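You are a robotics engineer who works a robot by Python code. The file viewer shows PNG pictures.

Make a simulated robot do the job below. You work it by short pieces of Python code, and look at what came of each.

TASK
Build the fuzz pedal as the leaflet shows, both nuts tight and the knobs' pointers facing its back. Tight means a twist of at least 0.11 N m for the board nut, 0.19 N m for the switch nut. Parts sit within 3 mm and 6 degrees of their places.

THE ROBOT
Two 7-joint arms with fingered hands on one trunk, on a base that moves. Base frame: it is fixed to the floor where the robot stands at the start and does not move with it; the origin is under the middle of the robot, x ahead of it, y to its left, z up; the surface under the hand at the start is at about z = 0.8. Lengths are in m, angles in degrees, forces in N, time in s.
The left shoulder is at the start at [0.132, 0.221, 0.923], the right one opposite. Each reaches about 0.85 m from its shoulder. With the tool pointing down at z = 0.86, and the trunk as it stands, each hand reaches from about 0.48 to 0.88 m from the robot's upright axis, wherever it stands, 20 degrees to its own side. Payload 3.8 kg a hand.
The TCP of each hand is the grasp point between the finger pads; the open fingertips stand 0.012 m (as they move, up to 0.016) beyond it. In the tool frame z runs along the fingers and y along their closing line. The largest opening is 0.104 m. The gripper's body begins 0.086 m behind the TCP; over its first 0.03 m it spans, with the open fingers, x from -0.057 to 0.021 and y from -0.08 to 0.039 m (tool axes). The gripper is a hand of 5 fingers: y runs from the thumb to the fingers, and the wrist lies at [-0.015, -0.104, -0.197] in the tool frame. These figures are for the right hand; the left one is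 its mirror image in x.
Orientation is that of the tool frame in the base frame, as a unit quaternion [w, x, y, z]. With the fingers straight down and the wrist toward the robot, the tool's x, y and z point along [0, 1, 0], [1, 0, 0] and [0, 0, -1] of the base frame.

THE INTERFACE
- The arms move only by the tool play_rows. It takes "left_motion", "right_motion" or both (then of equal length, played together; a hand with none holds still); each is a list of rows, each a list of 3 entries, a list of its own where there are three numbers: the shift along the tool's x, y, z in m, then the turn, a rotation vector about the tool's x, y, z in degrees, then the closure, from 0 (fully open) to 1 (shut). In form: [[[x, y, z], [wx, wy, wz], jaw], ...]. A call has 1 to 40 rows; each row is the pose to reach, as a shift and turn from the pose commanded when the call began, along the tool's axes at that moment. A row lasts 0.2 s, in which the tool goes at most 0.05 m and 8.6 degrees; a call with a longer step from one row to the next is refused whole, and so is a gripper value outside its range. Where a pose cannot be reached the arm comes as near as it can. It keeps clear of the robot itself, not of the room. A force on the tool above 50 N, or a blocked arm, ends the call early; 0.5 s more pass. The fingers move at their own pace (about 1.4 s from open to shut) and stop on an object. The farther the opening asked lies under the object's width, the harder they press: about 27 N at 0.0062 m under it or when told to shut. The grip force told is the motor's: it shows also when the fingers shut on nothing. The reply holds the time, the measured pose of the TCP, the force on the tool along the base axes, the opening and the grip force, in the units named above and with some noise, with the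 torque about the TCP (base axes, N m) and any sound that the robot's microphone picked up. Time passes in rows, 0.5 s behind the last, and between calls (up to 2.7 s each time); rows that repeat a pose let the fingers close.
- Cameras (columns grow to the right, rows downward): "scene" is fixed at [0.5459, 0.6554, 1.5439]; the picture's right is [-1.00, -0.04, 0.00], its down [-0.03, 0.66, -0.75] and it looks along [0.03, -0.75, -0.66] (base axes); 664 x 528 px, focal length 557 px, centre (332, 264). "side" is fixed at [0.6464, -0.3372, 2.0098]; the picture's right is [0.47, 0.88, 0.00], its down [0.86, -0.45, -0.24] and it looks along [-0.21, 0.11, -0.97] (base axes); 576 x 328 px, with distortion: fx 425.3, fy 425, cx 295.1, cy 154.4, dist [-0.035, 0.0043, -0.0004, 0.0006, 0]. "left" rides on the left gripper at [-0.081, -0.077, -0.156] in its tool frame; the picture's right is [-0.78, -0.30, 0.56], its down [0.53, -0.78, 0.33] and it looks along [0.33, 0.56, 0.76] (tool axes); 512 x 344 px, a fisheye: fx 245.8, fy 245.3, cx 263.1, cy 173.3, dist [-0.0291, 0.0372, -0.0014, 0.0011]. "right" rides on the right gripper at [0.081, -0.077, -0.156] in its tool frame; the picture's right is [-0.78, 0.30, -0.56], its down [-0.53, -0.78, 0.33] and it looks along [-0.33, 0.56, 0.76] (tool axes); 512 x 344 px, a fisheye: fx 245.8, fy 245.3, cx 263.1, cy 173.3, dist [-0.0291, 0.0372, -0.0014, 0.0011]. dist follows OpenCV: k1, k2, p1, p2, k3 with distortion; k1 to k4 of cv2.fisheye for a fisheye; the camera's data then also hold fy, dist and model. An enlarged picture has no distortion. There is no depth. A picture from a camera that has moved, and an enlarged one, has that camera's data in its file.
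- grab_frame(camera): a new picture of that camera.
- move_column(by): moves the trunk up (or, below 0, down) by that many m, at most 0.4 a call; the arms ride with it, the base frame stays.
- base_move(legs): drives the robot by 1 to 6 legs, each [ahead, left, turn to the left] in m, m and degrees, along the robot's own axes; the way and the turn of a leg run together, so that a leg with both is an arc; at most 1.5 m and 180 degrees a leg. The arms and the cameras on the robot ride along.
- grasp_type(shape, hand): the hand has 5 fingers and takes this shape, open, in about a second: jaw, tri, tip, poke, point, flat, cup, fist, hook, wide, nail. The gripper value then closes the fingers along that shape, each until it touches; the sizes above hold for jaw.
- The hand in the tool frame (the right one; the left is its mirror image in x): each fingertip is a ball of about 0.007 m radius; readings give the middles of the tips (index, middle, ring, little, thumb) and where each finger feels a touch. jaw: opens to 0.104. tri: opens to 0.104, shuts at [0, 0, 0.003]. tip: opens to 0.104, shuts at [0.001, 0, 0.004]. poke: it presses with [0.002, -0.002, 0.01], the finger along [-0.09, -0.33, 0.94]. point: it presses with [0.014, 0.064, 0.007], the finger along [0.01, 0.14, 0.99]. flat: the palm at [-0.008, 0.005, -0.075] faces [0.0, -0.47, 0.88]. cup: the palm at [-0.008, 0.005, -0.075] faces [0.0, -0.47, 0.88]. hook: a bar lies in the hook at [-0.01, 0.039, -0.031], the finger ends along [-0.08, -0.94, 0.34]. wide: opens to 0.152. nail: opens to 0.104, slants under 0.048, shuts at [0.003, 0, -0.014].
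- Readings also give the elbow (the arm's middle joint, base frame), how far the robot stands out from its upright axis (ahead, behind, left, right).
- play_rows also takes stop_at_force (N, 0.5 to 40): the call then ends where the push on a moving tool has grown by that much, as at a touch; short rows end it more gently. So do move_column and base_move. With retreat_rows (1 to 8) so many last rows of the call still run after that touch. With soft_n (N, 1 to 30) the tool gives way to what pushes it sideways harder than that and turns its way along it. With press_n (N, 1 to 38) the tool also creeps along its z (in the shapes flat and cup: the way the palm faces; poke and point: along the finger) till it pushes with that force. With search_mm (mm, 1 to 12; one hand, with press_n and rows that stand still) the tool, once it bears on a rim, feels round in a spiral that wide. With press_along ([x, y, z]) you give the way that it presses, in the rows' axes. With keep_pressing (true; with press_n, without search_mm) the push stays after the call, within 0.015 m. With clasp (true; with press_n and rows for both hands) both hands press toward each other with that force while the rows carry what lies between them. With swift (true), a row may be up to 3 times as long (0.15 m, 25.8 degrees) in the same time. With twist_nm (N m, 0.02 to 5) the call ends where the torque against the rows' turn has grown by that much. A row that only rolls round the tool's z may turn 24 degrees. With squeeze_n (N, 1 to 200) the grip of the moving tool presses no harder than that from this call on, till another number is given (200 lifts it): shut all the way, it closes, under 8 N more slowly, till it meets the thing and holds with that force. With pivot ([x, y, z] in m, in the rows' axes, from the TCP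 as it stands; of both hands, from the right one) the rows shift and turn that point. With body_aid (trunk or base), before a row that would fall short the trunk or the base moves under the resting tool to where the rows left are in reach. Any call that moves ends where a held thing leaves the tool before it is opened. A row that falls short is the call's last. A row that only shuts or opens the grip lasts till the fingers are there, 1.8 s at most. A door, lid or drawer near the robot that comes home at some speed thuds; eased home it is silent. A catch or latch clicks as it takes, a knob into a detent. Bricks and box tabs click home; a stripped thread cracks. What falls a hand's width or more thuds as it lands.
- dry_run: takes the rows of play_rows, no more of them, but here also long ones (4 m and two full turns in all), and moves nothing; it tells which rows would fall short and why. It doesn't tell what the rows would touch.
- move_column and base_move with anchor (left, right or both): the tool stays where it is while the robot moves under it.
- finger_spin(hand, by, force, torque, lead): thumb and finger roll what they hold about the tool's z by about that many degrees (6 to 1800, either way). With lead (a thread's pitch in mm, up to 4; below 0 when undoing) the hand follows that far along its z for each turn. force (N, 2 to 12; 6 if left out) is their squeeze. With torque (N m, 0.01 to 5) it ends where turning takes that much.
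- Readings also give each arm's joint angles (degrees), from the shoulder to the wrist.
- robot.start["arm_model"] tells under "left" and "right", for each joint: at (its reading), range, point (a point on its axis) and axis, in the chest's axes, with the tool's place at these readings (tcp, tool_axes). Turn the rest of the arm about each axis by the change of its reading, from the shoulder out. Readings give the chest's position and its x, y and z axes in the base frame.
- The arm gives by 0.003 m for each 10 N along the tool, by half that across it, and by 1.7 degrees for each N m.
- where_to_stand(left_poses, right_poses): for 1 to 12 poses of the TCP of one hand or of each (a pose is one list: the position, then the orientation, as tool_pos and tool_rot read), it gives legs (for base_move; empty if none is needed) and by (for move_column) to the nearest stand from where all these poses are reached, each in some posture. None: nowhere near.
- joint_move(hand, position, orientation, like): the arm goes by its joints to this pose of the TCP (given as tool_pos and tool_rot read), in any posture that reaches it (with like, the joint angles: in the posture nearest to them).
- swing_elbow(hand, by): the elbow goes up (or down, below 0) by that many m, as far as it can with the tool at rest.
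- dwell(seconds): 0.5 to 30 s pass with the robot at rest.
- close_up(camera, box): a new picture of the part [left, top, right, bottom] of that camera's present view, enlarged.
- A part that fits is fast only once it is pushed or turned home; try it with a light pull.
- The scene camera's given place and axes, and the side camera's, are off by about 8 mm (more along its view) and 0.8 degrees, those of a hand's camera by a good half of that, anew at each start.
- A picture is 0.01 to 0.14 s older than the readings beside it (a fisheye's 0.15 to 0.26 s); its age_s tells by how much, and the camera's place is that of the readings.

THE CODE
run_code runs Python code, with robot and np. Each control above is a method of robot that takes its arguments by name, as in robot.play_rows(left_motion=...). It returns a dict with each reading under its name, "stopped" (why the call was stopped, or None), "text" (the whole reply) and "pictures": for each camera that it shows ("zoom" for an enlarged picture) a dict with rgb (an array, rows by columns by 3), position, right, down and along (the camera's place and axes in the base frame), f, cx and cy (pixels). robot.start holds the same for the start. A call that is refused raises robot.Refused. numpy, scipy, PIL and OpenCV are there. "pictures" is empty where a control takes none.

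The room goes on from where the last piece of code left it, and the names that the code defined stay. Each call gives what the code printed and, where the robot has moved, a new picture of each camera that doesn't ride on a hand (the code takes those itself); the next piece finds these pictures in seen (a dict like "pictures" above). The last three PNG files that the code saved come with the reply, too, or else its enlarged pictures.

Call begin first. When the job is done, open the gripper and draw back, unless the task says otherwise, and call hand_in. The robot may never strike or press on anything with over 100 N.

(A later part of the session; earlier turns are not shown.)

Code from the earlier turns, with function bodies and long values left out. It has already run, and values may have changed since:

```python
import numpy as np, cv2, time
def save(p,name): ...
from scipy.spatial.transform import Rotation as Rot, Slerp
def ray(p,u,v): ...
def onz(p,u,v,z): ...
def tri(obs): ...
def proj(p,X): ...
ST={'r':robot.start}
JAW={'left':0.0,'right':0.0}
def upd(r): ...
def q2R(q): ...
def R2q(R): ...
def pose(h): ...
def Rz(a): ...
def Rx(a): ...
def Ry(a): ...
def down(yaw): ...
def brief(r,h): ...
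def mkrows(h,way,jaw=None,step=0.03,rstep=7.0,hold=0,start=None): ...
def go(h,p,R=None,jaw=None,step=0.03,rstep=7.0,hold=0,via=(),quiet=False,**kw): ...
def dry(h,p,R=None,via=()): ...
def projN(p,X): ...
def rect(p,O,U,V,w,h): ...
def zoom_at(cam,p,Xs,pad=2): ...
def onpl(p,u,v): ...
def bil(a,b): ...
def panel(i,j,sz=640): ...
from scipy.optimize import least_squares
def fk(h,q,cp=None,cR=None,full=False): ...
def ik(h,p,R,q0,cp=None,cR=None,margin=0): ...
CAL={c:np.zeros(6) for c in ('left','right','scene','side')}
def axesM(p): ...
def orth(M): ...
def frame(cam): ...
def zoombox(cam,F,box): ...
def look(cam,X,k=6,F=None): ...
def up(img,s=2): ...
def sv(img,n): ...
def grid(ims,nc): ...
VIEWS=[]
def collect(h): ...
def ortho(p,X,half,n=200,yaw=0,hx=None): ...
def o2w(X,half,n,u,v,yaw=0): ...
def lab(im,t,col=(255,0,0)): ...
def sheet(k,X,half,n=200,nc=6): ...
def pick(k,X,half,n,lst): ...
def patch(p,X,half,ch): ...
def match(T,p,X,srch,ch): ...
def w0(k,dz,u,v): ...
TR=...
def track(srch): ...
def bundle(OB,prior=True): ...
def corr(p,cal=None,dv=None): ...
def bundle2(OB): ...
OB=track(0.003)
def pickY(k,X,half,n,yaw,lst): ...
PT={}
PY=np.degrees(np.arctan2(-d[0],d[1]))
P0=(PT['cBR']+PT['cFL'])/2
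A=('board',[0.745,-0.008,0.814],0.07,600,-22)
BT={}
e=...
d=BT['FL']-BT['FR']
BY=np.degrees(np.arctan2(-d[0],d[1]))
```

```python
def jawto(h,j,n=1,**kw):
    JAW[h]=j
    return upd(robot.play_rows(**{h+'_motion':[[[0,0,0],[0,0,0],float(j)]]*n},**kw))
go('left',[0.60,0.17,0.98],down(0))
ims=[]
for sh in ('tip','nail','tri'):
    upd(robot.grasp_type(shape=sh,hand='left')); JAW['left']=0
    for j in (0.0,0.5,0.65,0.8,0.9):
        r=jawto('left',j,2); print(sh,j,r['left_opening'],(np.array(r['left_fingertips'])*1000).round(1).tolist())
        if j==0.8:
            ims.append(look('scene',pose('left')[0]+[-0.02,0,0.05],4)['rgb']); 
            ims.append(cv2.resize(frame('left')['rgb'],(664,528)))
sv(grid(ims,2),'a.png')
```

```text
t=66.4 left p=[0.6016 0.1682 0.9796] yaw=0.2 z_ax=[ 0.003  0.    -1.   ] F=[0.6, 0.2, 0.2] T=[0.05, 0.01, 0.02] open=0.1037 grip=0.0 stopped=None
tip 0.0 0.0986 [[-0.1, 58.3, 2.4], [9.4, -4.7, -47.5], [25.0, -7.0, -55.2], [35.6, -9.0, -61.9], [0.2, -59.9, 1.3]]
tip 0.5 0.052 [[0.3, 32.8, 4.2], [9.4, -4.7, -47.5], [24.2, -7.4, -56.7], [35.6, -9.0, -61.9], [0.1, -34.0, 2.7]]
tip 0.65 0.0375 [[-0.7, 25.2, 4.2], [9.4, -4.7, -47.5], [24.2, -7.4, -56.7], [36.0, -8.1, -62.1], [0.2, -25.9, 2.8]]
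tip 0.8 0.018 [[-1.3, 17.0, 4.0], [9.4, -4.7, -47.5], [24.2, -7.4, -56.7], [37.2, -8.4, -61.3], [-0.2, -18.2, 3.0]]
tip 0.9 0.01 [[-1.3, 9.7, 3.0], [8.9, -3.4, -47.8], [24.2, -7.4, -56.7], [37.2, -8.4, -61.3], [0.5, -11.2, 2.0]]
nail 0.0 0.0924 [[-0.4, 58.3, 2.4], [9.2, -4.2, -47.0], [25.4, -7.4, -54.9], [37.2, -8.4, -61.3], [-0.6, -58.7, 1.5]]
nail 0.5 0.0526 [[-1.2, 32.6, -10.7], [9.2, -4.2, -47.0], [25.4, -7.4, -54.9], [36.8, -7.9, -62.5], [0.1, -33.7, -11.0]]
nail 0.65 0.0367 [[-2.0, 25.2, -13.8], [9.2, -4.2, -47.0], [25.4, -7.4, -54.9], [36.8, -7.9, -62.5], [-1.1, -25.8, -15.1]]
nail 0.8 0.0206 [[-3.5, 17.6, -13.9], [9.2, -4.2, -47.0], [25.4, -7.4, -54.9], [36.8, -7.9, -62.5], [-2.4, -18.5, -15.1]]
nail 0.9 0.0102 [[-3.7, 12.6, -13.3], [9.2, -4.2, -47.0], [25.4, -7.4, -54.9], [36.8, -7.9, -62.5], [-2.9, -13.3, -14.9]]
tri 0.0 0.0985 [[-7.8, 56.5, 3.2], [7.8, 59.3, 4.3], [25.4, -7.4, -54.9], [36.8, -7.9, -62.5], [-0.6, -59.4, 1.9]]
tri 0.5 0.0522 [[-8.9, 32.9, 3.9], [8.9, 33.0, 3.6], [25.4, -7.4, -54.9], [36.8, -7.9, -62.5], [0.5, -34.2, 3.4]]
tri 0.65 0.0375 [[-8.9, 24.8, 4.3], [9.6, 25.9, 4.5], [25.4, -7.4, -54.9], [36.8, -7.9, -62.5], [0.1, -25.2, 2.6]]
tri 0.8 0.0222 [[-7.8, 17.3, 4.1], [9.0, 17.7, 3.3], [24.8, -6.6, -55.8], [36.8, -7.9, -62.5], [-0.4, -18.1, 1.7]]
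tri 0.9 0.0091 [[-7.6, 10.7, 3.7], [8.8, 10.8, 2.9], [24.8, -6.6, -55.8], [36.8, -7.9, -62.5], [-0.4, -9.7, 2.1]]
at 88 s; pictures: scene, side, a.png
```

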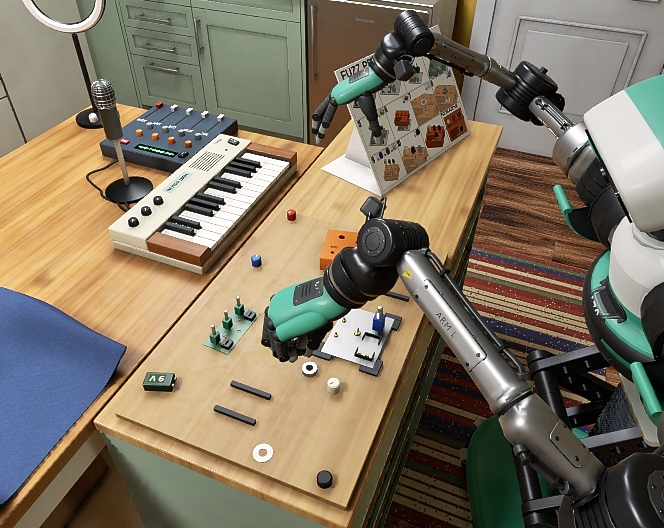

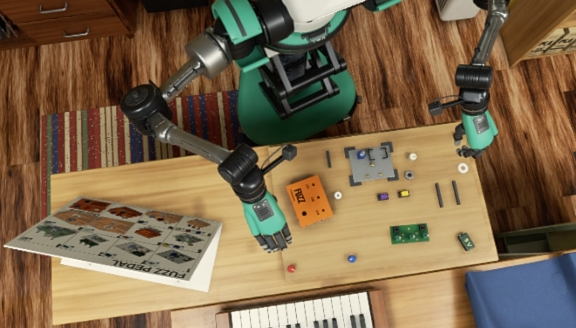

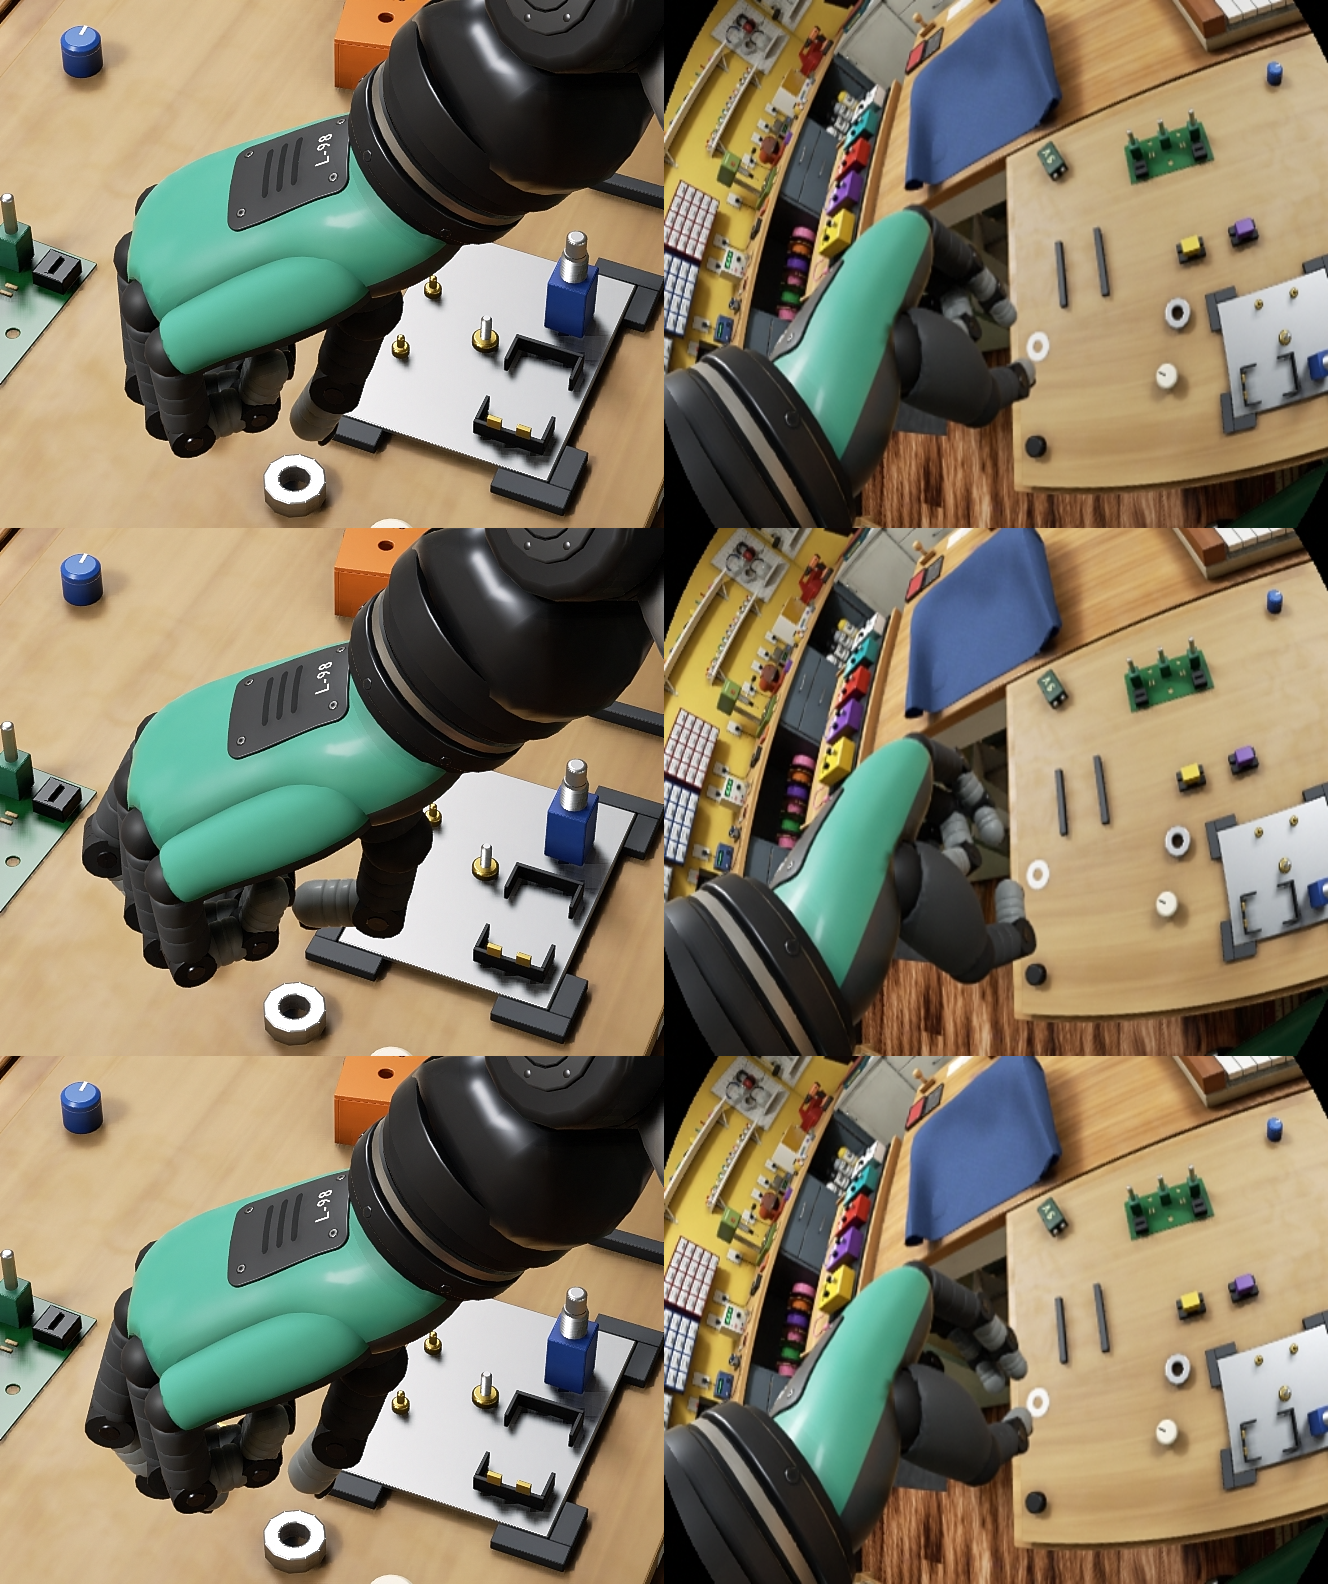

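```python
PY=-19.77
def PW(x,y,z): return P0+Rz(PY)@np.array([x,y,z])/1000
upd(robot.grasp_type(shape='tip',hand='left')); JAW['left']=0
def ikbest(h,p,R,n=6,margin=2):
    q0=np.array(ST['r'][h+'_joint angles']); q,e=ik(h,np.array(p),R,q0,margin=margin)
    return q.round(),round(e,1)
for nm,h,p,yaw in [('bat','left',[0.834,0.113,0.826],90),('bat','left',[0.834,0.113,0.826],0),('bat','left',[0.834,0.113,0.826],45),('batplace','left',PW(-25,22,14),PY),('board','left',[0.751,-0.016,0.83],67),('board','left',[0.751,-0.016,0.83],-23),('board','right',[0.751,-0.016,0.83],-23),('nut','left',PW(3,0,20),70),('nut','right',PW(3,0,20),70),('case','left',[0.54,-0.22,0.84],82),('case','right',[0.54,-0.22,0.84],82),('case','right',[0.54,-0.22,0.84],-8),('caseplace','right',PW(0,0,30),-110)]:
    print(nm,h,yaw,ikbest(h,p,down(yaw)), dry(h,p,down(yaw)).split('\n')[0][:260])
print(robot.where_to_stand(left_poses=[[0.834,0.113,0.826]+R2q(down(90)),list(PW(-25,22,14))+R2q(down(PY))])['text'])
```

```text
bat left 90 (array([107., -10., -80.,  11.,  43., -83., 109.]), np.float64(80.2)) left hand would fall short: row 4, 5 (row 4: the arm is stretched; short by 0.037 m and 12.0 degrees; no clear posture reaches the last pose from here; it does with the base 0.2 m ahead and 0.0 to the left; with body_aid the robot looks for a place from which 
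bat left 0 (array([107.,  -2., -80.,  11.,  69., -53.,  17.]), np.float64(11.5)) left hand would fall short: row 3 (row 3: the arm is stretched; short by 0.02 m and 0.0 degrees; the last pose is in reach with the trunk moved by -0.05 m; with body_aid the robot looks for a place from which the rows are in reach)
bat left 45 (array([107.,  -8., -84.,  11.,  48., -67.,  71.]), np.float64(33.5)) left hand would fall short: row 3 (row 3: the arm is stretched; short by 0.055 m and 8.0 degrees; no clear posture reaches the last pose from here; it does with the base 0.1 m ahead and 0.0 to the left; with body_aid the robot looks for a place from which the 
batplace left -19.77 (array([113.,  42., -93., 123.,  60., -72.,  68.]), np.float64(0.0)) every row is in reach
board left 67 (array([109., -21., -90.,  13.,  53., -88., 100.]), np.float64(37.4)) left hand would fall short: row 4 (row 4: the arm is stretched; short by 0.051 m and 12.0 degrees; no clear posture reaches the last pose from here; it does with the base 0.2 m ahead and 0.0 to the left; with body_aid the robot looks for a place from which the
board left -23 (array([108.,   7., -88.,  46.,  76., -57.,  20.]), np.float64(0.0)) every row is in reach
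board right -23 (array([ 110.,   -1.,  -92.,   41., -122.,   75., -111.]), np.float64(0.0)) every row is in reach
nut left 70 (array([ 121.,    4., -101.,   85.,   84., -113.,  146.]), np.float64(0.0)) every row is in reach
nut right 70 (array([ 125.,   41., -106.,  113.,  -90.,   44., -170.]), np.float64(26.9)) right hand would fall short: row 4 (row 4: joint 7 at its end (1 is at the shoulder); short by 0.093 m and 18.0 degrees; another posture of the arm reaches the last pose; with body_aid the robot looks for a place from which the rows are in reach)
case left 82 (array([ 113.,  -21.,  -90.,   54.,   77., -107.,  152.]), np.float64(67.1)) left hand would fall short: row 4, 5 (row 4: joint 2, 6 at its end (1 is at the shoulder); short by 0.008 m and 2.0 degrees; no clear posture reaches the last pose from here; it does with the base 0.0 m ahead and -0.2 to the left; it does with the tool turned 
case right 82 (array([ 157.,   59., -145.,  127., -105.,   33., -170.]), np.float64(110.3)) right hand would fall short: row 2, 3, 4, 5 (row 2: joint 7 at its end (1 is at the shoulder); short by 0.013 m and 7.0 degrees; another posture of the arm reaches the last pose; with body_aid the robot looks for a place from which the rows are in reach)
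case right -8 (array([ 109.,   67.,  -87.,  125., -122.,   78., -112.]), np.float64(0.0)) every row is in reach
caseplace right -110 (array([ 129.,   -4., -114.,   67.,  -65.,  113.,   -8.]), np.float64(0.0)) every row is in reach
legs: [[0.15, 0.3, 0.0], [0.0, 0.0, -60.0]]
by: 0.0
at 88 s; pictures: scene, side
```

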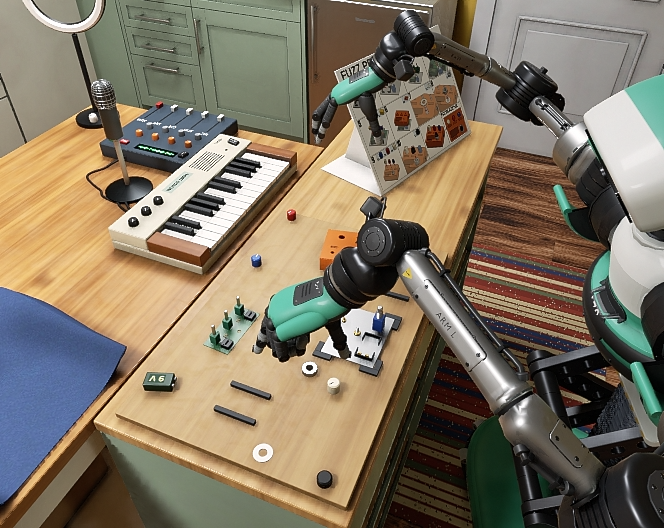

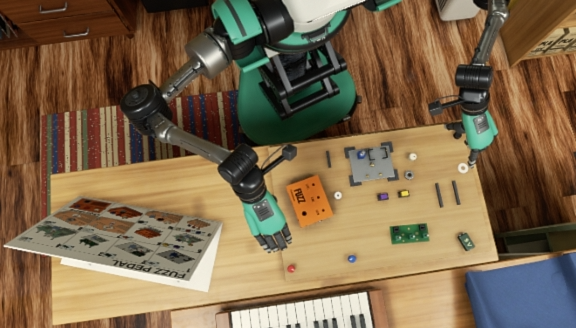

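```python
def perr(h,p,R):
    pp,RR=pose(h); return np.linalg.norm(pp-p)*1000,np.degrees(np.linalg.norm(Rot.from_matrix(RR.T@R).as_rotvec()))
def fine(h,p,R,n=3,tol=0.3,atol=0.25,**kw):
    p=np.array(p,float)
    for i in range(n):
        e,a=perr(h,p,R)
        if e<tol and a<atol: break
        r=go(h,p,R,hold=2,quiet=True,**kw)
        if r['stopped']: break
    brief(ST['r'],h); return ST['r']
def tips(h):
    p,R=pose(h); return p+np.array(ST['r'][h+'_fingertips'])@R.T
go('right',[0.55,-0.24,1.02],down(0))
r=upd(robot.move_column(by=-0.09,anchor='both')); print(r['text'])
upd(robot.grasp_type(shape='tri',hand='left')); JAW['left']=0
print(dry('left',[0.833,0.113,0.828],down(0)))
```

```text
t=90.3 right p=[ 0.5514 -0.2405  1.0202] yaw=0.2 z_ax=[ 0.  0. -1.] F=[0.3, 0.2, -0.6] T=[0.0, -0.01, 0.0] open=0.1036 grip=0.1 stopped=None
t: 92.4
left_tool_pos: [0.6007, 0.1685, 0.9808]
left_tool_rot: [0.001, 0.707, 0.708, 0.002]
left_ft_force: [-0.5, -0.4, 0.3]
left_ft_torque: [0.01, 0.0, -0.02]
left_opening: 0.0989
left_gripper_force: 0.1
left_shape: tip
left_fingertips: [[-0.0003, 0.0584, 0.0026], [0.0094, -0.0039, -0.0467], [0.0249, -0.0073, -0.0549], [0.0358, -0.008, -0.0608], [-0.0002, -0.0588, 0.0014]]
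left_joint angles: [144.4, 44.7, -77.0, 96.5, 82.9, -97.3, 50.4]
left_elbow: [0.3413, 0.4042, 1.0107]
right_tool_pos: [0.55, -0.2415, 1.0223]
right_tool_rot: [0.0, 0.706, 0.708, 0.001]
right_ft_force: [-0.7, -0.3, 0.1]
right_ft_torque: [-0.01, 0.02, -0.01]
right_opening: 0.1036
right_gripper_force: 0.0
right_shape: jaw
right_fingertips: [[0.0065, 0.0586, 0.0035], [-0.0106, 0.0592, 0.004], [-0.0279, 0.059, -0.0007], [-0.0428, 0.0568, -0.0182], [-0.0001, -0.0589, 0.0022]]
right_joint angles: [143.4, 57.2, -66.5, 99.5, -92.9, 104.4, -139.1]
right_elbow: [0.2937, -0.4551, 0.9895]
trunk travel left (down, up): [-0.024, 0.432]
robot x, y, heading: [-0.0007, -0.0001, -0.4]
stands out: [0.668, 0.322, 0.493, 0.513]
chest position: [0.0969, 0.0111, 0.9214]
chest axes: [[0.8882, -0.0128, -0.4593], [0.0073, 0.9999, -0.0137], [0.4594, 0.0088, 0.8882]]
every row is in reach
left fingertips at the last pose, as now bent (base frame): [[0.886, 0.105, 0.823], [0.884, 0.122, 0.823], [0.825, 0.138, 0.882], [0.824, 0.149, 0.888], [0.773, 0.113, 0.825]]
at 93 s; pictures: scene, side
```

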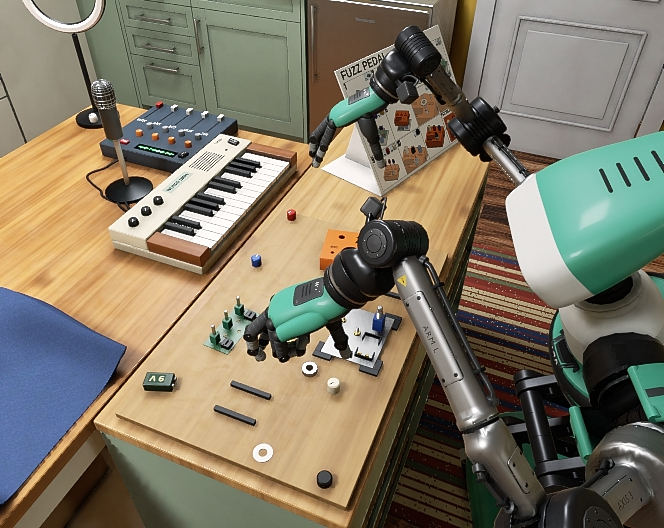

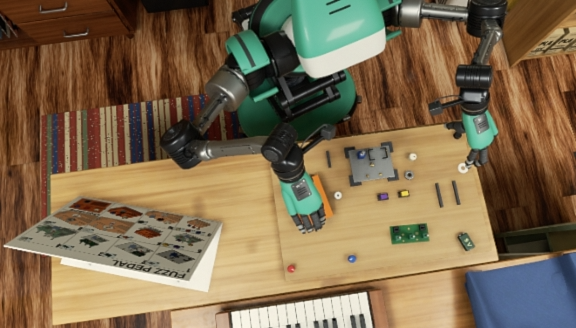

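```python
def mark(p,pts=(),circ=(),lines=(),s=2):
    im=np.ascontiguousarray(up(p['rgb'],s))
    def P(X): return tuple(int(round(x)) for x in ((proj(p,X)+0.5)*s-0.5)*8)
    for X in pts: cv2.circle(im,P(X),16,(255,0,0),-1,cv2.LINE_AA,3)
    for X,r in circ:
        d=np.array(X)-p['position']; d/=np.linalg.norm(d); a=np.cross(d,[0.1,0.2,1]); a/=np.linalg.norm(a); b=np.cross(d,a)
        cv2.polylines(im,[np.array([P(X+r*(a*np.cos(t)+b*np.sin(t))) for t in np.linspace(0,6.283,40)])],True,(255,0,255),1,cv2.LINE_AA,3)
    for L in lines: cv2.polylines(im,[np.array([P(X) for X in L])],False,(0,255,255),1,cv2.LINE_AA,3)
    return im
def boxl(c,sx,sy,yaw): return [np.array(c)+Rz(yaw)@[a*sx/2,b*sy/2,0] for a,b in((1,1),(1,-1),(-1,-1),(-1,1),(1,1))]
def ring(c,r): return [np.array(c)+r*np.array([np.cos(t),np.sin(t),0]) for t in np.linspace(0,2*np.pi,48)]
go('left',[0.833,0.113,0.865],down(0),jaw=0.33,via=[([0.80,0.113,0.93],None)],hold=3)
fine('left',[0.833,0.113,0.865],down(0))
F=frame('left'); z=look('left',[0.833,0.113,0.845],3.5,F)
sv(mark(z,circ=[(t,0.007) for t in tips('left')[[0,1,4]]],lines=[boxl([0.8342,0.113,0.8295],0.045,0.026,0)]),'a.png')
```

```text
t=97.1 left p=[0.8325 0.1115 0.8641] yaw=0.0 z_ax=[ 0.01  -0.004 -1.   ] F=[-0.1, -0.3, 0.1] T=[0.03, -0.02, 0.02] open=0.07 grip=0.1 stopped=None
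t=99.3 left p=[0.8306 0.1134 0.8621] yaw=0.0 z_ax=[-0.006  0.006 -1.   ] F=[1.0, 0.2, -0.5] T=[-0.01, -0.01, 0.0] open=0.07 grip=0.0 stopped=None
at 99 s; pictures: scene, side, a.png
```

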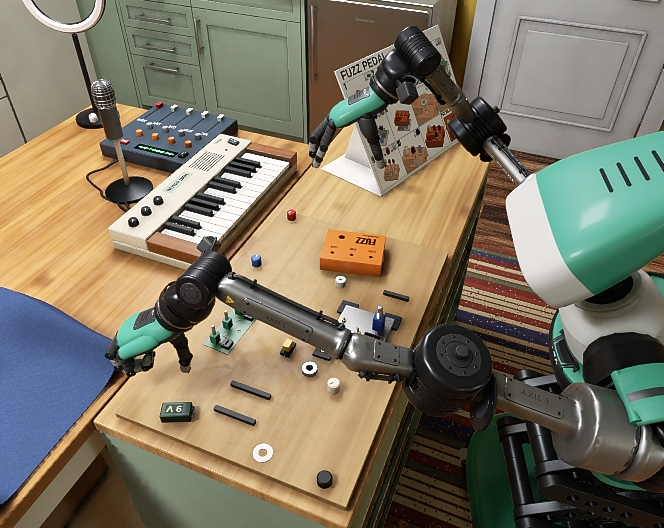

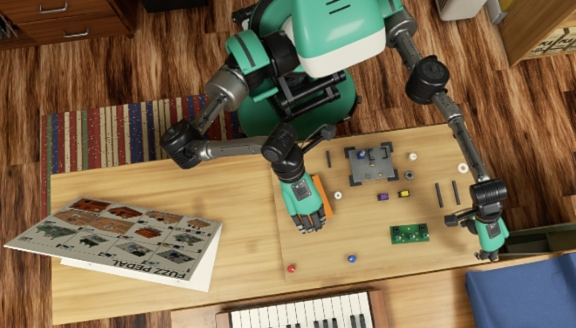

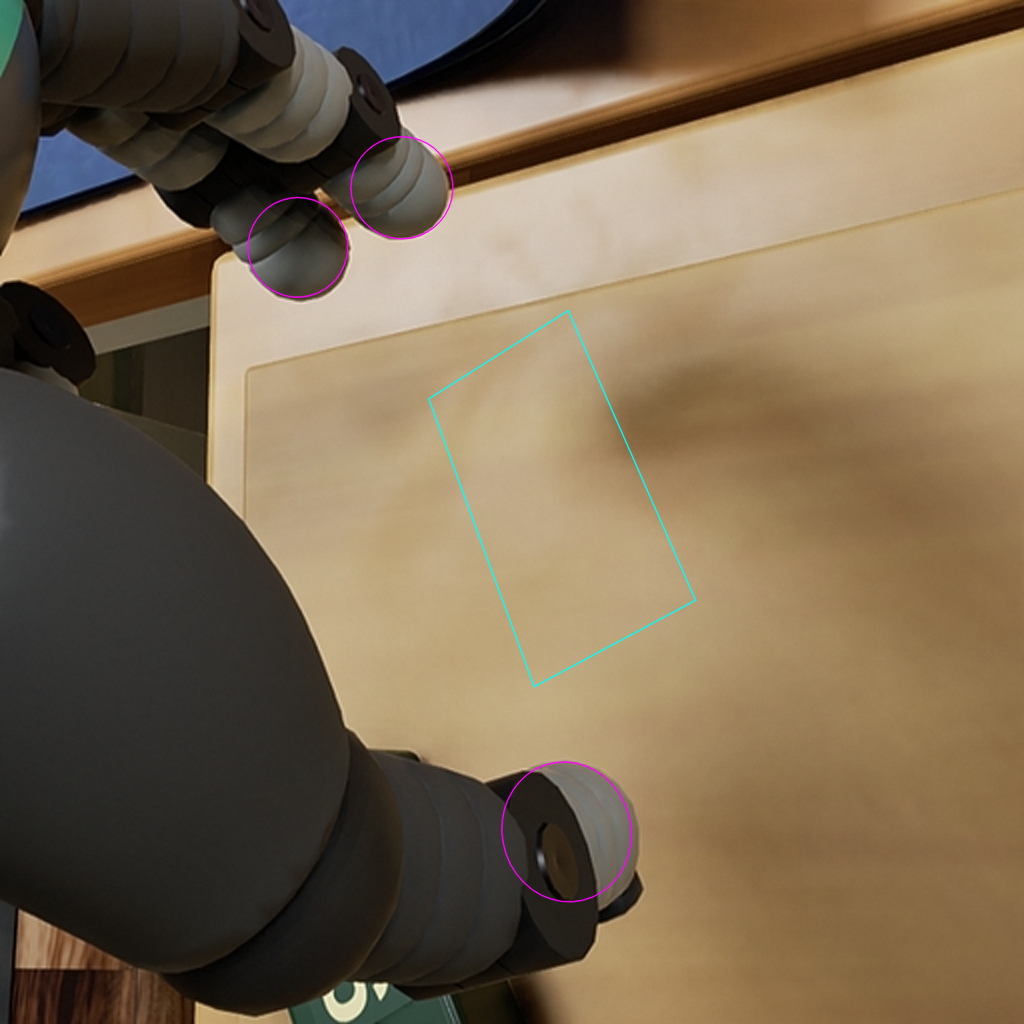

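```python
print(ST['r']['text'])
LOG=[]
KNOWN=None
def upd(r):
    global KNOWN
    if 'left_tool_pos' in r:
        ST['r']=r; LOG.append({k:v for k,v in r.items() if k!='pictures'})
        if KNOWN is None: KNOWN=set(robot.start.keys())
        ex={k:v for k,v in r.items() if k not in KNOWN}
        if ex: print('  extra:',ex)
    return r
r=go('left',[0.76,0.13,0.93],down(0),via=[([0.825,0.113,0.89],None)],hold=3); print(r['text'])
F=frame('left'); sv(up(F['rgb']),'a.png')
```

```text
t: 99.3
left_tool_pos: [0.8306, 0.1134, 0.8621]
left_tool_rot: [-0.004, 0.707, 0.707, 0.0]
left_ft_force: [1.0, 0.2, -0.5]
left_ft_torque: [-0.01, -0.01, 0.0]
left_opening: 0.07
left_gripper_force: 0.0
left_shape: tri
left_fingertips: [[-0.0085, 0.0411, 0.0043], [0.0092, 0.042, 0.0031], [0.0249, -0.0073, -0.0549], [0.0366, -0.0082, -0.0625], [0.0002, -0.0427, 0.0029]]
left_joint angles: [130.9, -2.5, -78.9, 13.3, 71.7, -70.6, 16.7]
left_elbow: [0.4209, 0.1745, 0.9733]
left hand out of reach, approached as far as the arm can: row 1 (row 1: the arm is stretched; short by 0.006 m and 0.0 degrees)
right_tool_pos: [0.551, -0.2393, 1.0229]
right_tool_rot: [0.0, 0.706, 0.708, 0.0]
right_ft_force: [-0.2, 0.1, -0.1]
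right_ft_torque: [-0.04, -0.01, 0.03]
right_opening: 0.1036
right_gripper_force: 0.1
right_shape: jaw
right_fingertips: [[0.0065, 0.0586, 0.0035], [-0.0106, 0.0592, 0.004], [-0.0279, 0.059, -0.0007], [-0.0428, 0.0568, -0.0182], [-0.0001, -0.0589, 0.0022]]
right_joint angles: [143.2, 57.3, -66.5, 99.6, -92.9, 104.3, -139.1]
right_elbow: [0.2931, -0.4545, 0.9894]
left joints allow a turn about the tool's z of: [10.0, 0.0]
trunk travel left (down, up): [-0.024, 0.432]
robot x, y, heading: [-0.0007, -0.0001, -0.4]
stands out: [0.902, 0.322, 0.306, 0.513]
chest position: [0.0972, 0.011, 0.9216]
chest axes: [[0.8882, -0.0128, -0.4593], [0.0073, 0.9999, -0.0136], [0.4594, 0.0087, 0.8882]]
  extra: {'left_mean force': [-0.28, 0.46, -0.01], 'right_mean force': [0.1, -0.04, 0.07], "left joints allow a turn about the tool's z of": [50.0, -50.0]}
t=100.9 left p=[0.7608 0.1297 0.9327] yaw=0.2 z_ax=[-0.013  0.007 -1.   ] F=[0.3, -0.1, -0.7] T=[0.0, 0.02, 0.02] open=0.07 grip=0.1 stopped=None
t: 100.9
left_tool_pos: [0.7608, 0.1297, 0.9327]
left_tool_rot: [-0.007, 0.706, 0.708, -0.002]
left_ft_force: [0.3, -0.1, -0.7]
left_mean force: [-0.28, 0.46, -0.01]
left_ft_torque: [0.0, 0.02, 0.02]
left_opening: 0.07
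left_gripper_force: 0.1
left_shape: tri
left_fingertips: [[-0.0085, 0.0411, 0.0043], [0.0092, 0.042, 0.0031], [0.0249, -0.0073, -0.0549], [0.0366, -0.0082, -0.0625], [0.0002, -0.0427, 0.0029]]
left_joint angles: [140.3, 19.7, -86.6, 53.5, 79.3, -82.1, 34.0]
left_elbow: [0.4045, 0.2894, 1.0072]
right_tool_pos: [0.551, -0.2393, 1.0229]
right_tool_rot: [0.0, 0.706, 0.708, 0.0]
right_ft_force: [0.3, -0.4, -0.5]
right_mean force: [0.1, -0.04, 0.07]
right_ft_torque: [-0.02, 0.0, 0.02]
right_opening: 0.1036
right_gripper_force: 0.1
right_shape: jaw
right_fingertips: [[0.0065, 0.0586, 0.0035], [-0.0106, 0.0592, 0.004], [-0.0279, 0.059, -0.0007], [-0.0428, 0.0568, -0.0182], [-0.0001, -0.0589, 0.0022]]
right_joint angles: [144.0, 56.9, -66.2, 99.1, -92.8, 104.9, -139.2]
right_elbow: [0.2932, -0.4551, 0.9862]
left joints allow a turn about the tool's z of: [50.0, -50.0]
trunk travel left (down, up): [-0.024, 0.432]
robot x, y, heading: [-0.0007, -0.0001, -0.4]
stands out: [0.832, 0.322, 0.374, 0.512]
chest position: [0.0982, 0.0111, 0.9187]
chest axes: [[0.8849, -0.0129, -0.4657], [0.0073, 0.9999, -0.0137], [0.4658, 0.0087, 0.8849]]
at 101 s; pictures: scene, side, a.png
```

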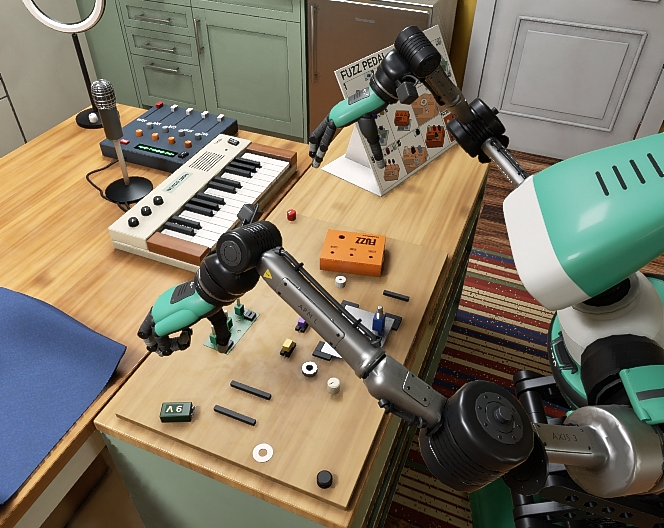

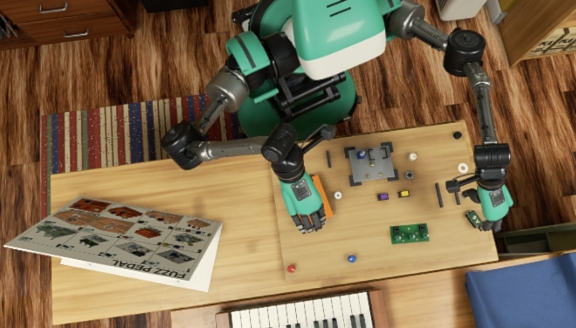

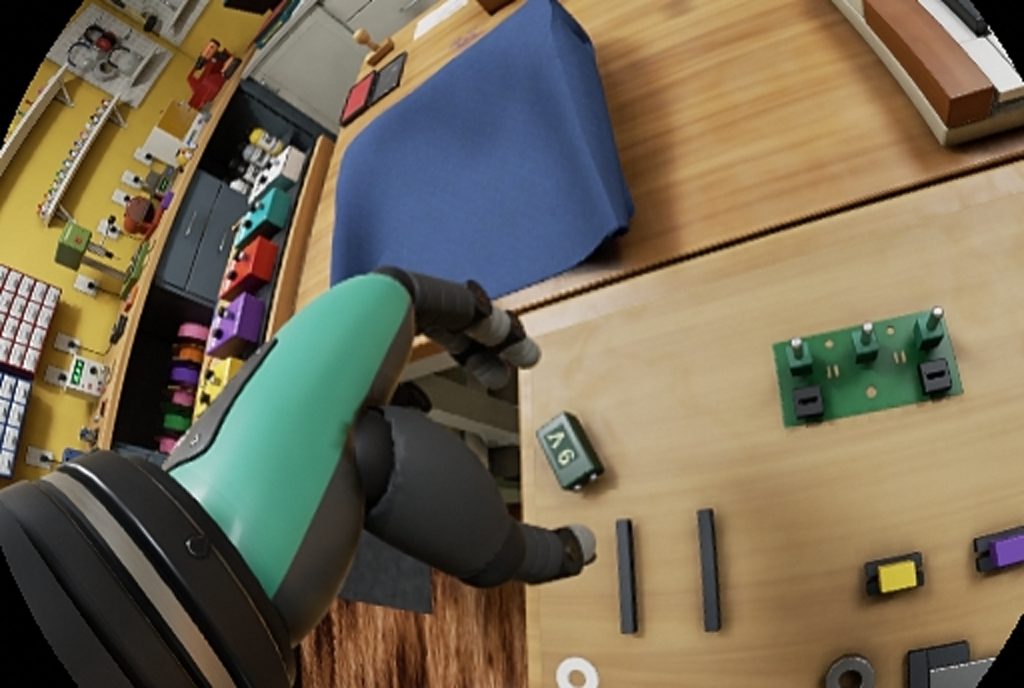

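```python
def upd(r):
    if 'left_tool_pos' in r:
        ST['r']=r; LOG.append({k:v for k,v in r.items() if k!='pictures'})
        ex={k:v for k,v in r.items() if k not in KNOWN and 'mean force' not in k and 'joints allow' not in k}
        if ex: print('  extra:',ex)
    return r
def ogrid(p,X,half,n=800,yaw=0,stepmm=5,col=(0,255,255)):
    im=np.ascontiguousarray(ortho(p,X,half,n,yaw)); s=n/(2*half*1000)
    ov=im.copy()
    for k in np.arange(-int(half*1000/stepmm),int(half*1000/stepmm)+1):
        c=int(round(n/2-0.5+k*stepmm*s))
        cv2.line(ov,(c,0),(c,n),(255,0,0) if k==0 else col,1); cv2.line(ov,(0,c),(n,c),(255,0,0) if k==0 else col,1)
    return cv2.addWeighted(ov,0.35,im,0.65,0)
X=onz(F,565/2,450/2,0.8295); print(X)
z=look('left',X,6,F); sv(ogrid(z,X,0.04,800),'a.png')
```

```text
[0.7931 0.1668 0.8295]
at 101 s; pictures: a.png
```

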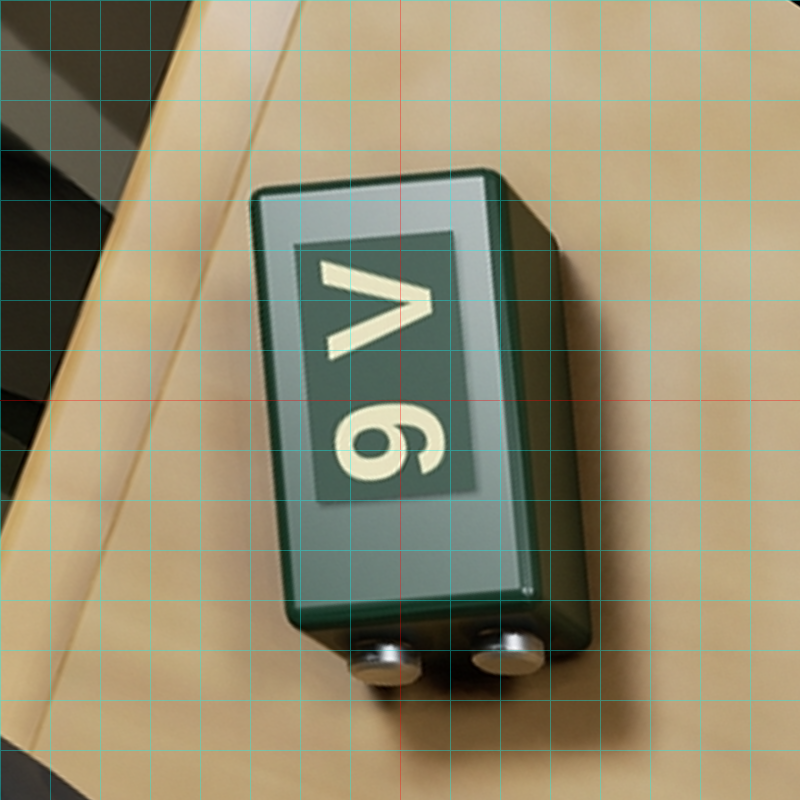

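```python
B=o2w(X,0.04,800,390,392); by=4.9; print(B)
G=B+Rz(by)@[-0.001,0,0]
go('left',[G[0],G[1],0.865],down(by),via=[([G[0],G[1],0.91],down(by))],hold=2,step=0.015)
fine('left',[G[0],G[1],0.865],down(by))
F=frame('left'); z=look('left',[G[0],G[1],0.845],3.5,F)
sv(mark(z,circ=[(t,0.007) for t in tips('left')[[0,1,4]]],lines=[boxl(B,0.0445,0.026,by)]),'a.png')
```

```text
[0.7939 0.1678 0.8295]
t=103.1 left p=[0.7942 0.166  0.864 ] yaw=4.8 z_ax=[ 0.  0. -1.] F=[0.9, -0.9, 0.4] T=[0.0, 0.02, -0.03] open=0.07 grip=0.1 stopped=None
t=105.2 left p=[0.7926 0.1674 0.8668] yaw=4.8 z_ax=[ 0.  0. -1.] F=[-0.2, -0.2, 0.4] T=[0.02, 0.04, 0.01] open=0.07 grip=0.0 stopped=None
at 105 s; pictures: scene, side, a.png
```

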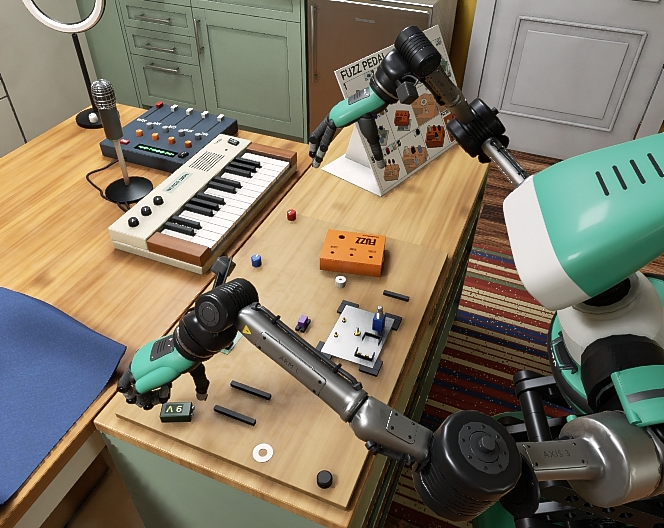

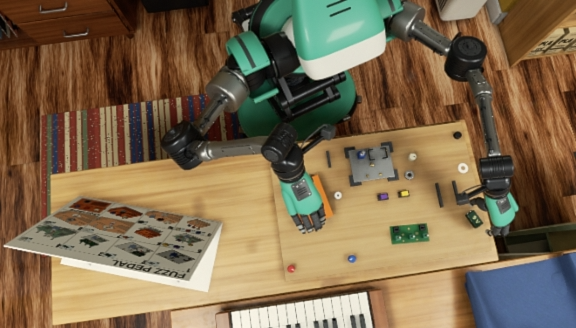

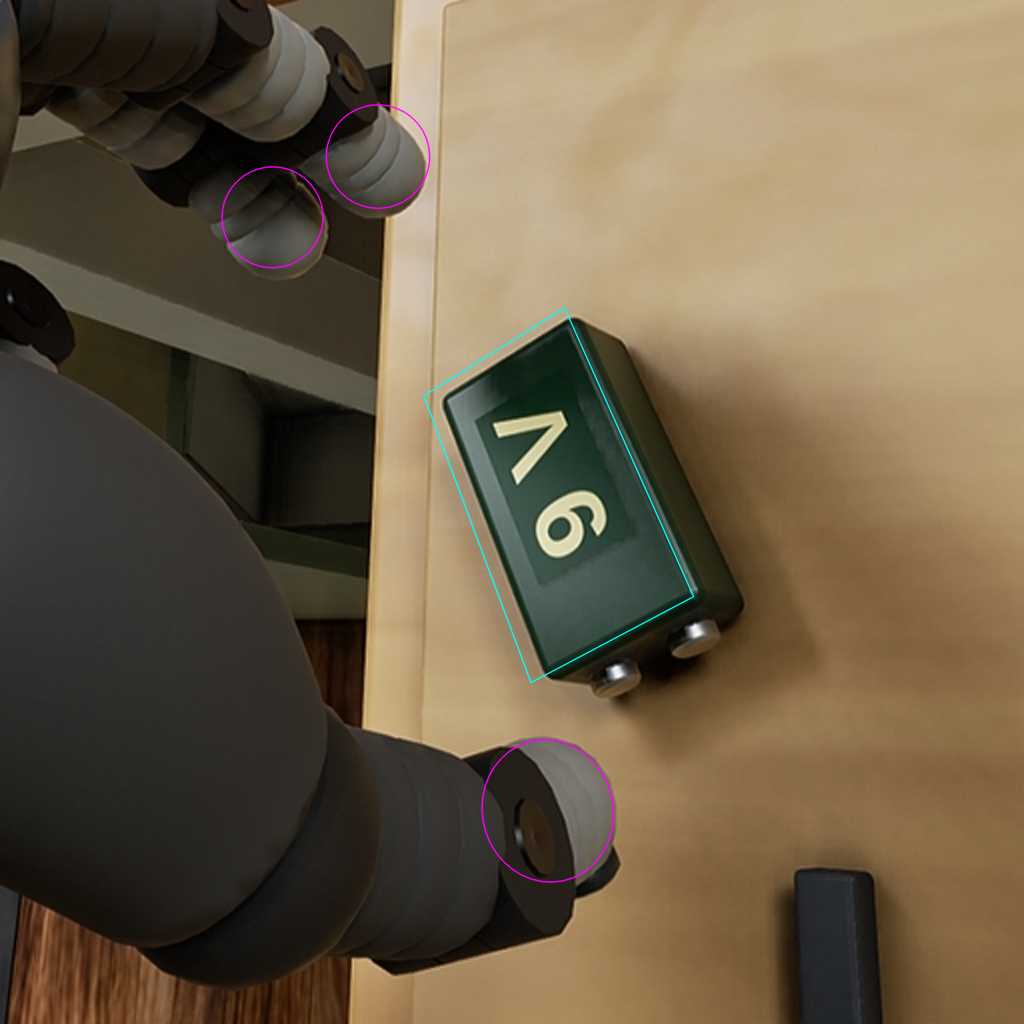

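```python
for l in LOG[-4:]: print(l['left_tool_pos'],l['left_tool_rot'],l['left_joint angles'])
print(onz(z,835/2,870/2,0.818))
r=go('left',[G[0],G[1]-0.0008,0.8280],down(by),step=0.008,hold=2,stop_at_force=5)
r=jawto('left',1.0,3,squeeze_n=10); brief(r,'left'); print(r['left_fingertips'])
F=frame('left'); z1=look('left',pose('left')[0],3.5,F)
p,R=pose('left'); r=go('left',p+[0,0,0.03],R,step=0.008,hold=2)
F=frame('left'); z2=look('left',pose('left')[0],3.5,F)
sv(np.hstack([z1['rgb'],z2['rgb']]),'a.png')
```

```text
[0.7942, 0.166, 0.864] [0.0, 0.677, 0.736, 0.0] [133.2, 22.9, -87.7, 53.8, 74.0, -75.8, 36.9]
[0.7924, 0.1696, 0.8665] [0.0, 0.677, 0.736, 0.0] [133.3, 23.1, -87.5, 53.8, 74.1, -75.9, 36.7]
[0.7938, 0.1667, 0.8626] [-0.001, 0.677, 0.736, -0.001] [133.1, 23.0, -87.6, 54.1, 73.9, -75.8, 37.1]
[0.7926, 0.1674, 0.8668] [0.0, 0.677, 0.736, 0.0] [133.3, 23.1, -87.4, 53.9, 74.0, -76.0, 36.8]
[0.7388 0.1516 0.818 ]
t=107.3 left p=[0.7935 0.1661 0.8263] yaw=5.3 z_ax=[ 0.001  0.001 -1.   ] F=[0.2, 0.0, -0.1] T=[0.01, 0.02, -0.01] open=0.07 grip=0.2 stopped=None
  extra: {'left_touch': [[-0.008, 0.0212, 0.0041], [0.0095, 0.0205, 0.004], None, None, [-0.0001, -0.0264, 0.0051]]}
t=109.4 left p=[0.793  0.1666 0.828 ] yaw=5.3 z_ax=[ 0.003  0.    -1.   ] F=[1.2, -0.1, 0.9] T=[0.01, 0.03, 0.0] open=0.0415 grip=10.0 stopped=None
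[[-0.0083, 0.0261, 0.0034], [0.0088, 0.0257, 0.0031], [0.0251, -0.0066, -0.0603], [0.0354, -0.0079, -0.0651], [0.0, -0.0304, 0.0028]]
  extra: {'left_touch': [[-0.0084, 0.02, 0.0038], [0.0092, 0.0198, 0.0034], None, None, [0.0006, -0.0266, 0.0041]]}
t=110.8 left p=[0.7909 0.1671 0.857 ] yaw=5.3 z_ax=[ 0.003  0.    -1.   ] F=[-0.2, -0.4, -0.7] T=[0.0, 0.01, -0.03] open=0.0394 grip=10.3 stopped=None
at 111 s; pictures: scene, side, a.png
```

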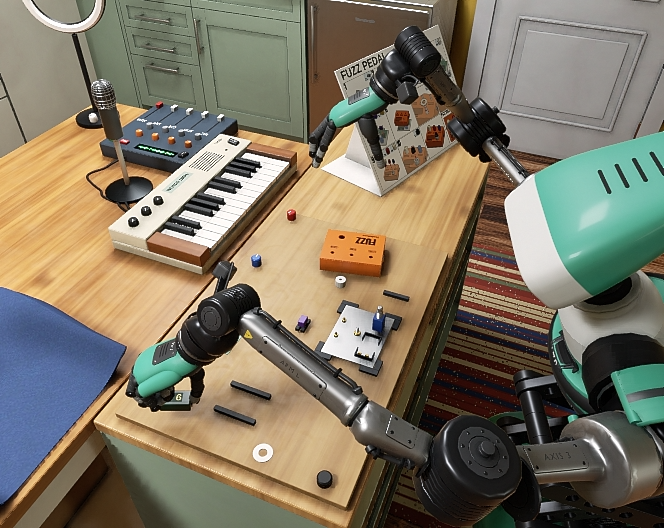

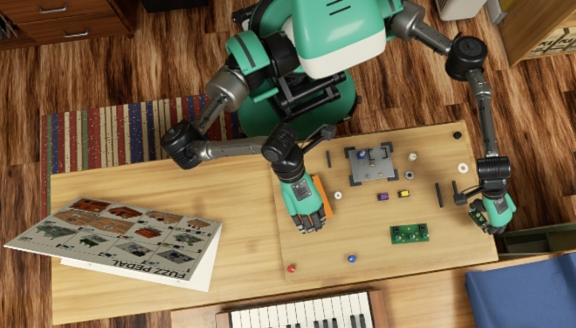

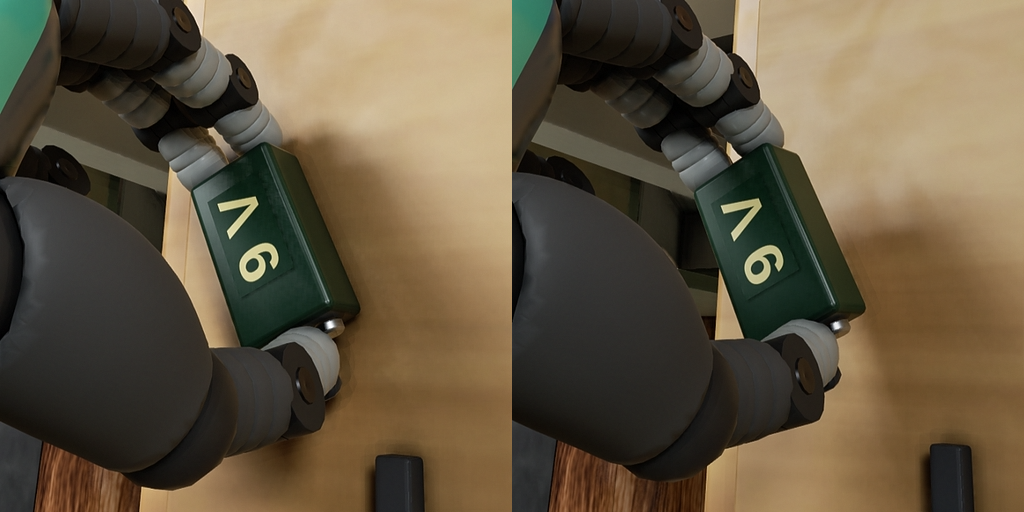

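```python
def upd(r):
    if 'left_tool_pos' in r:
        ST['r']=r; LOG.append({k:v for k,v in r.items() if k!='pictures'})
        ex={k:v for k,v in r.items() if k not in KNOWN and 'mean force' not in k and 'joints allow' not in k and not k.endswith('_touch')}
        if ex: print('  extra:',ex)
    return r
T=np.array([0.615,0.170,0.86]); Rt=down(-50)
print(dry('left',T-[0,0,0.035],Rt,via=[([0.76,0.167,0.89],None),(T+[0,0,0.03],Rt)]).split('\n')[0])
go('left',T,Rt,via=[([0.78,0.167,0.89],None),(T+[0,0,0.03],Rt)],step=0.02,rstep=5)
for i in range(5):
    r=upd(robot.dwell(seconds=0.5)); print(r['left_tool_pos'],r['left_tool_rot'])
F=frame('left'); sv(up(F['rgb']),'a.png')
```

```text
every row is in reach
t=115.0 left p=[0.6169 0.1689 0.861 ] yaw=-50.0 z_ax=[-0.002 -0.001 -1.   ] F=[0.9, 0.6, -0.5] T=[0.0, -0.01, 0.02] open=0.0391 grip=9.9 stopped=None
[0.617, 0.1691, 0.861] [0.0, 0.94, 0.341, -0.001]
[0.617, 0.1691, 0.861] [0.0, 0.94, 0.341, -0.001]
[0.617, 0.169, 0.861] [0.0, 0.94, 0.341, -0.001]
[0.617, 0.169, 0.861] [0.0, 0.94, 0.341, -0.001]
[0.617, 0.169, 0.861] [0.0, 0.94, 0.341, -0.001]
at 118 s; pictures: scene, side, a.png
```

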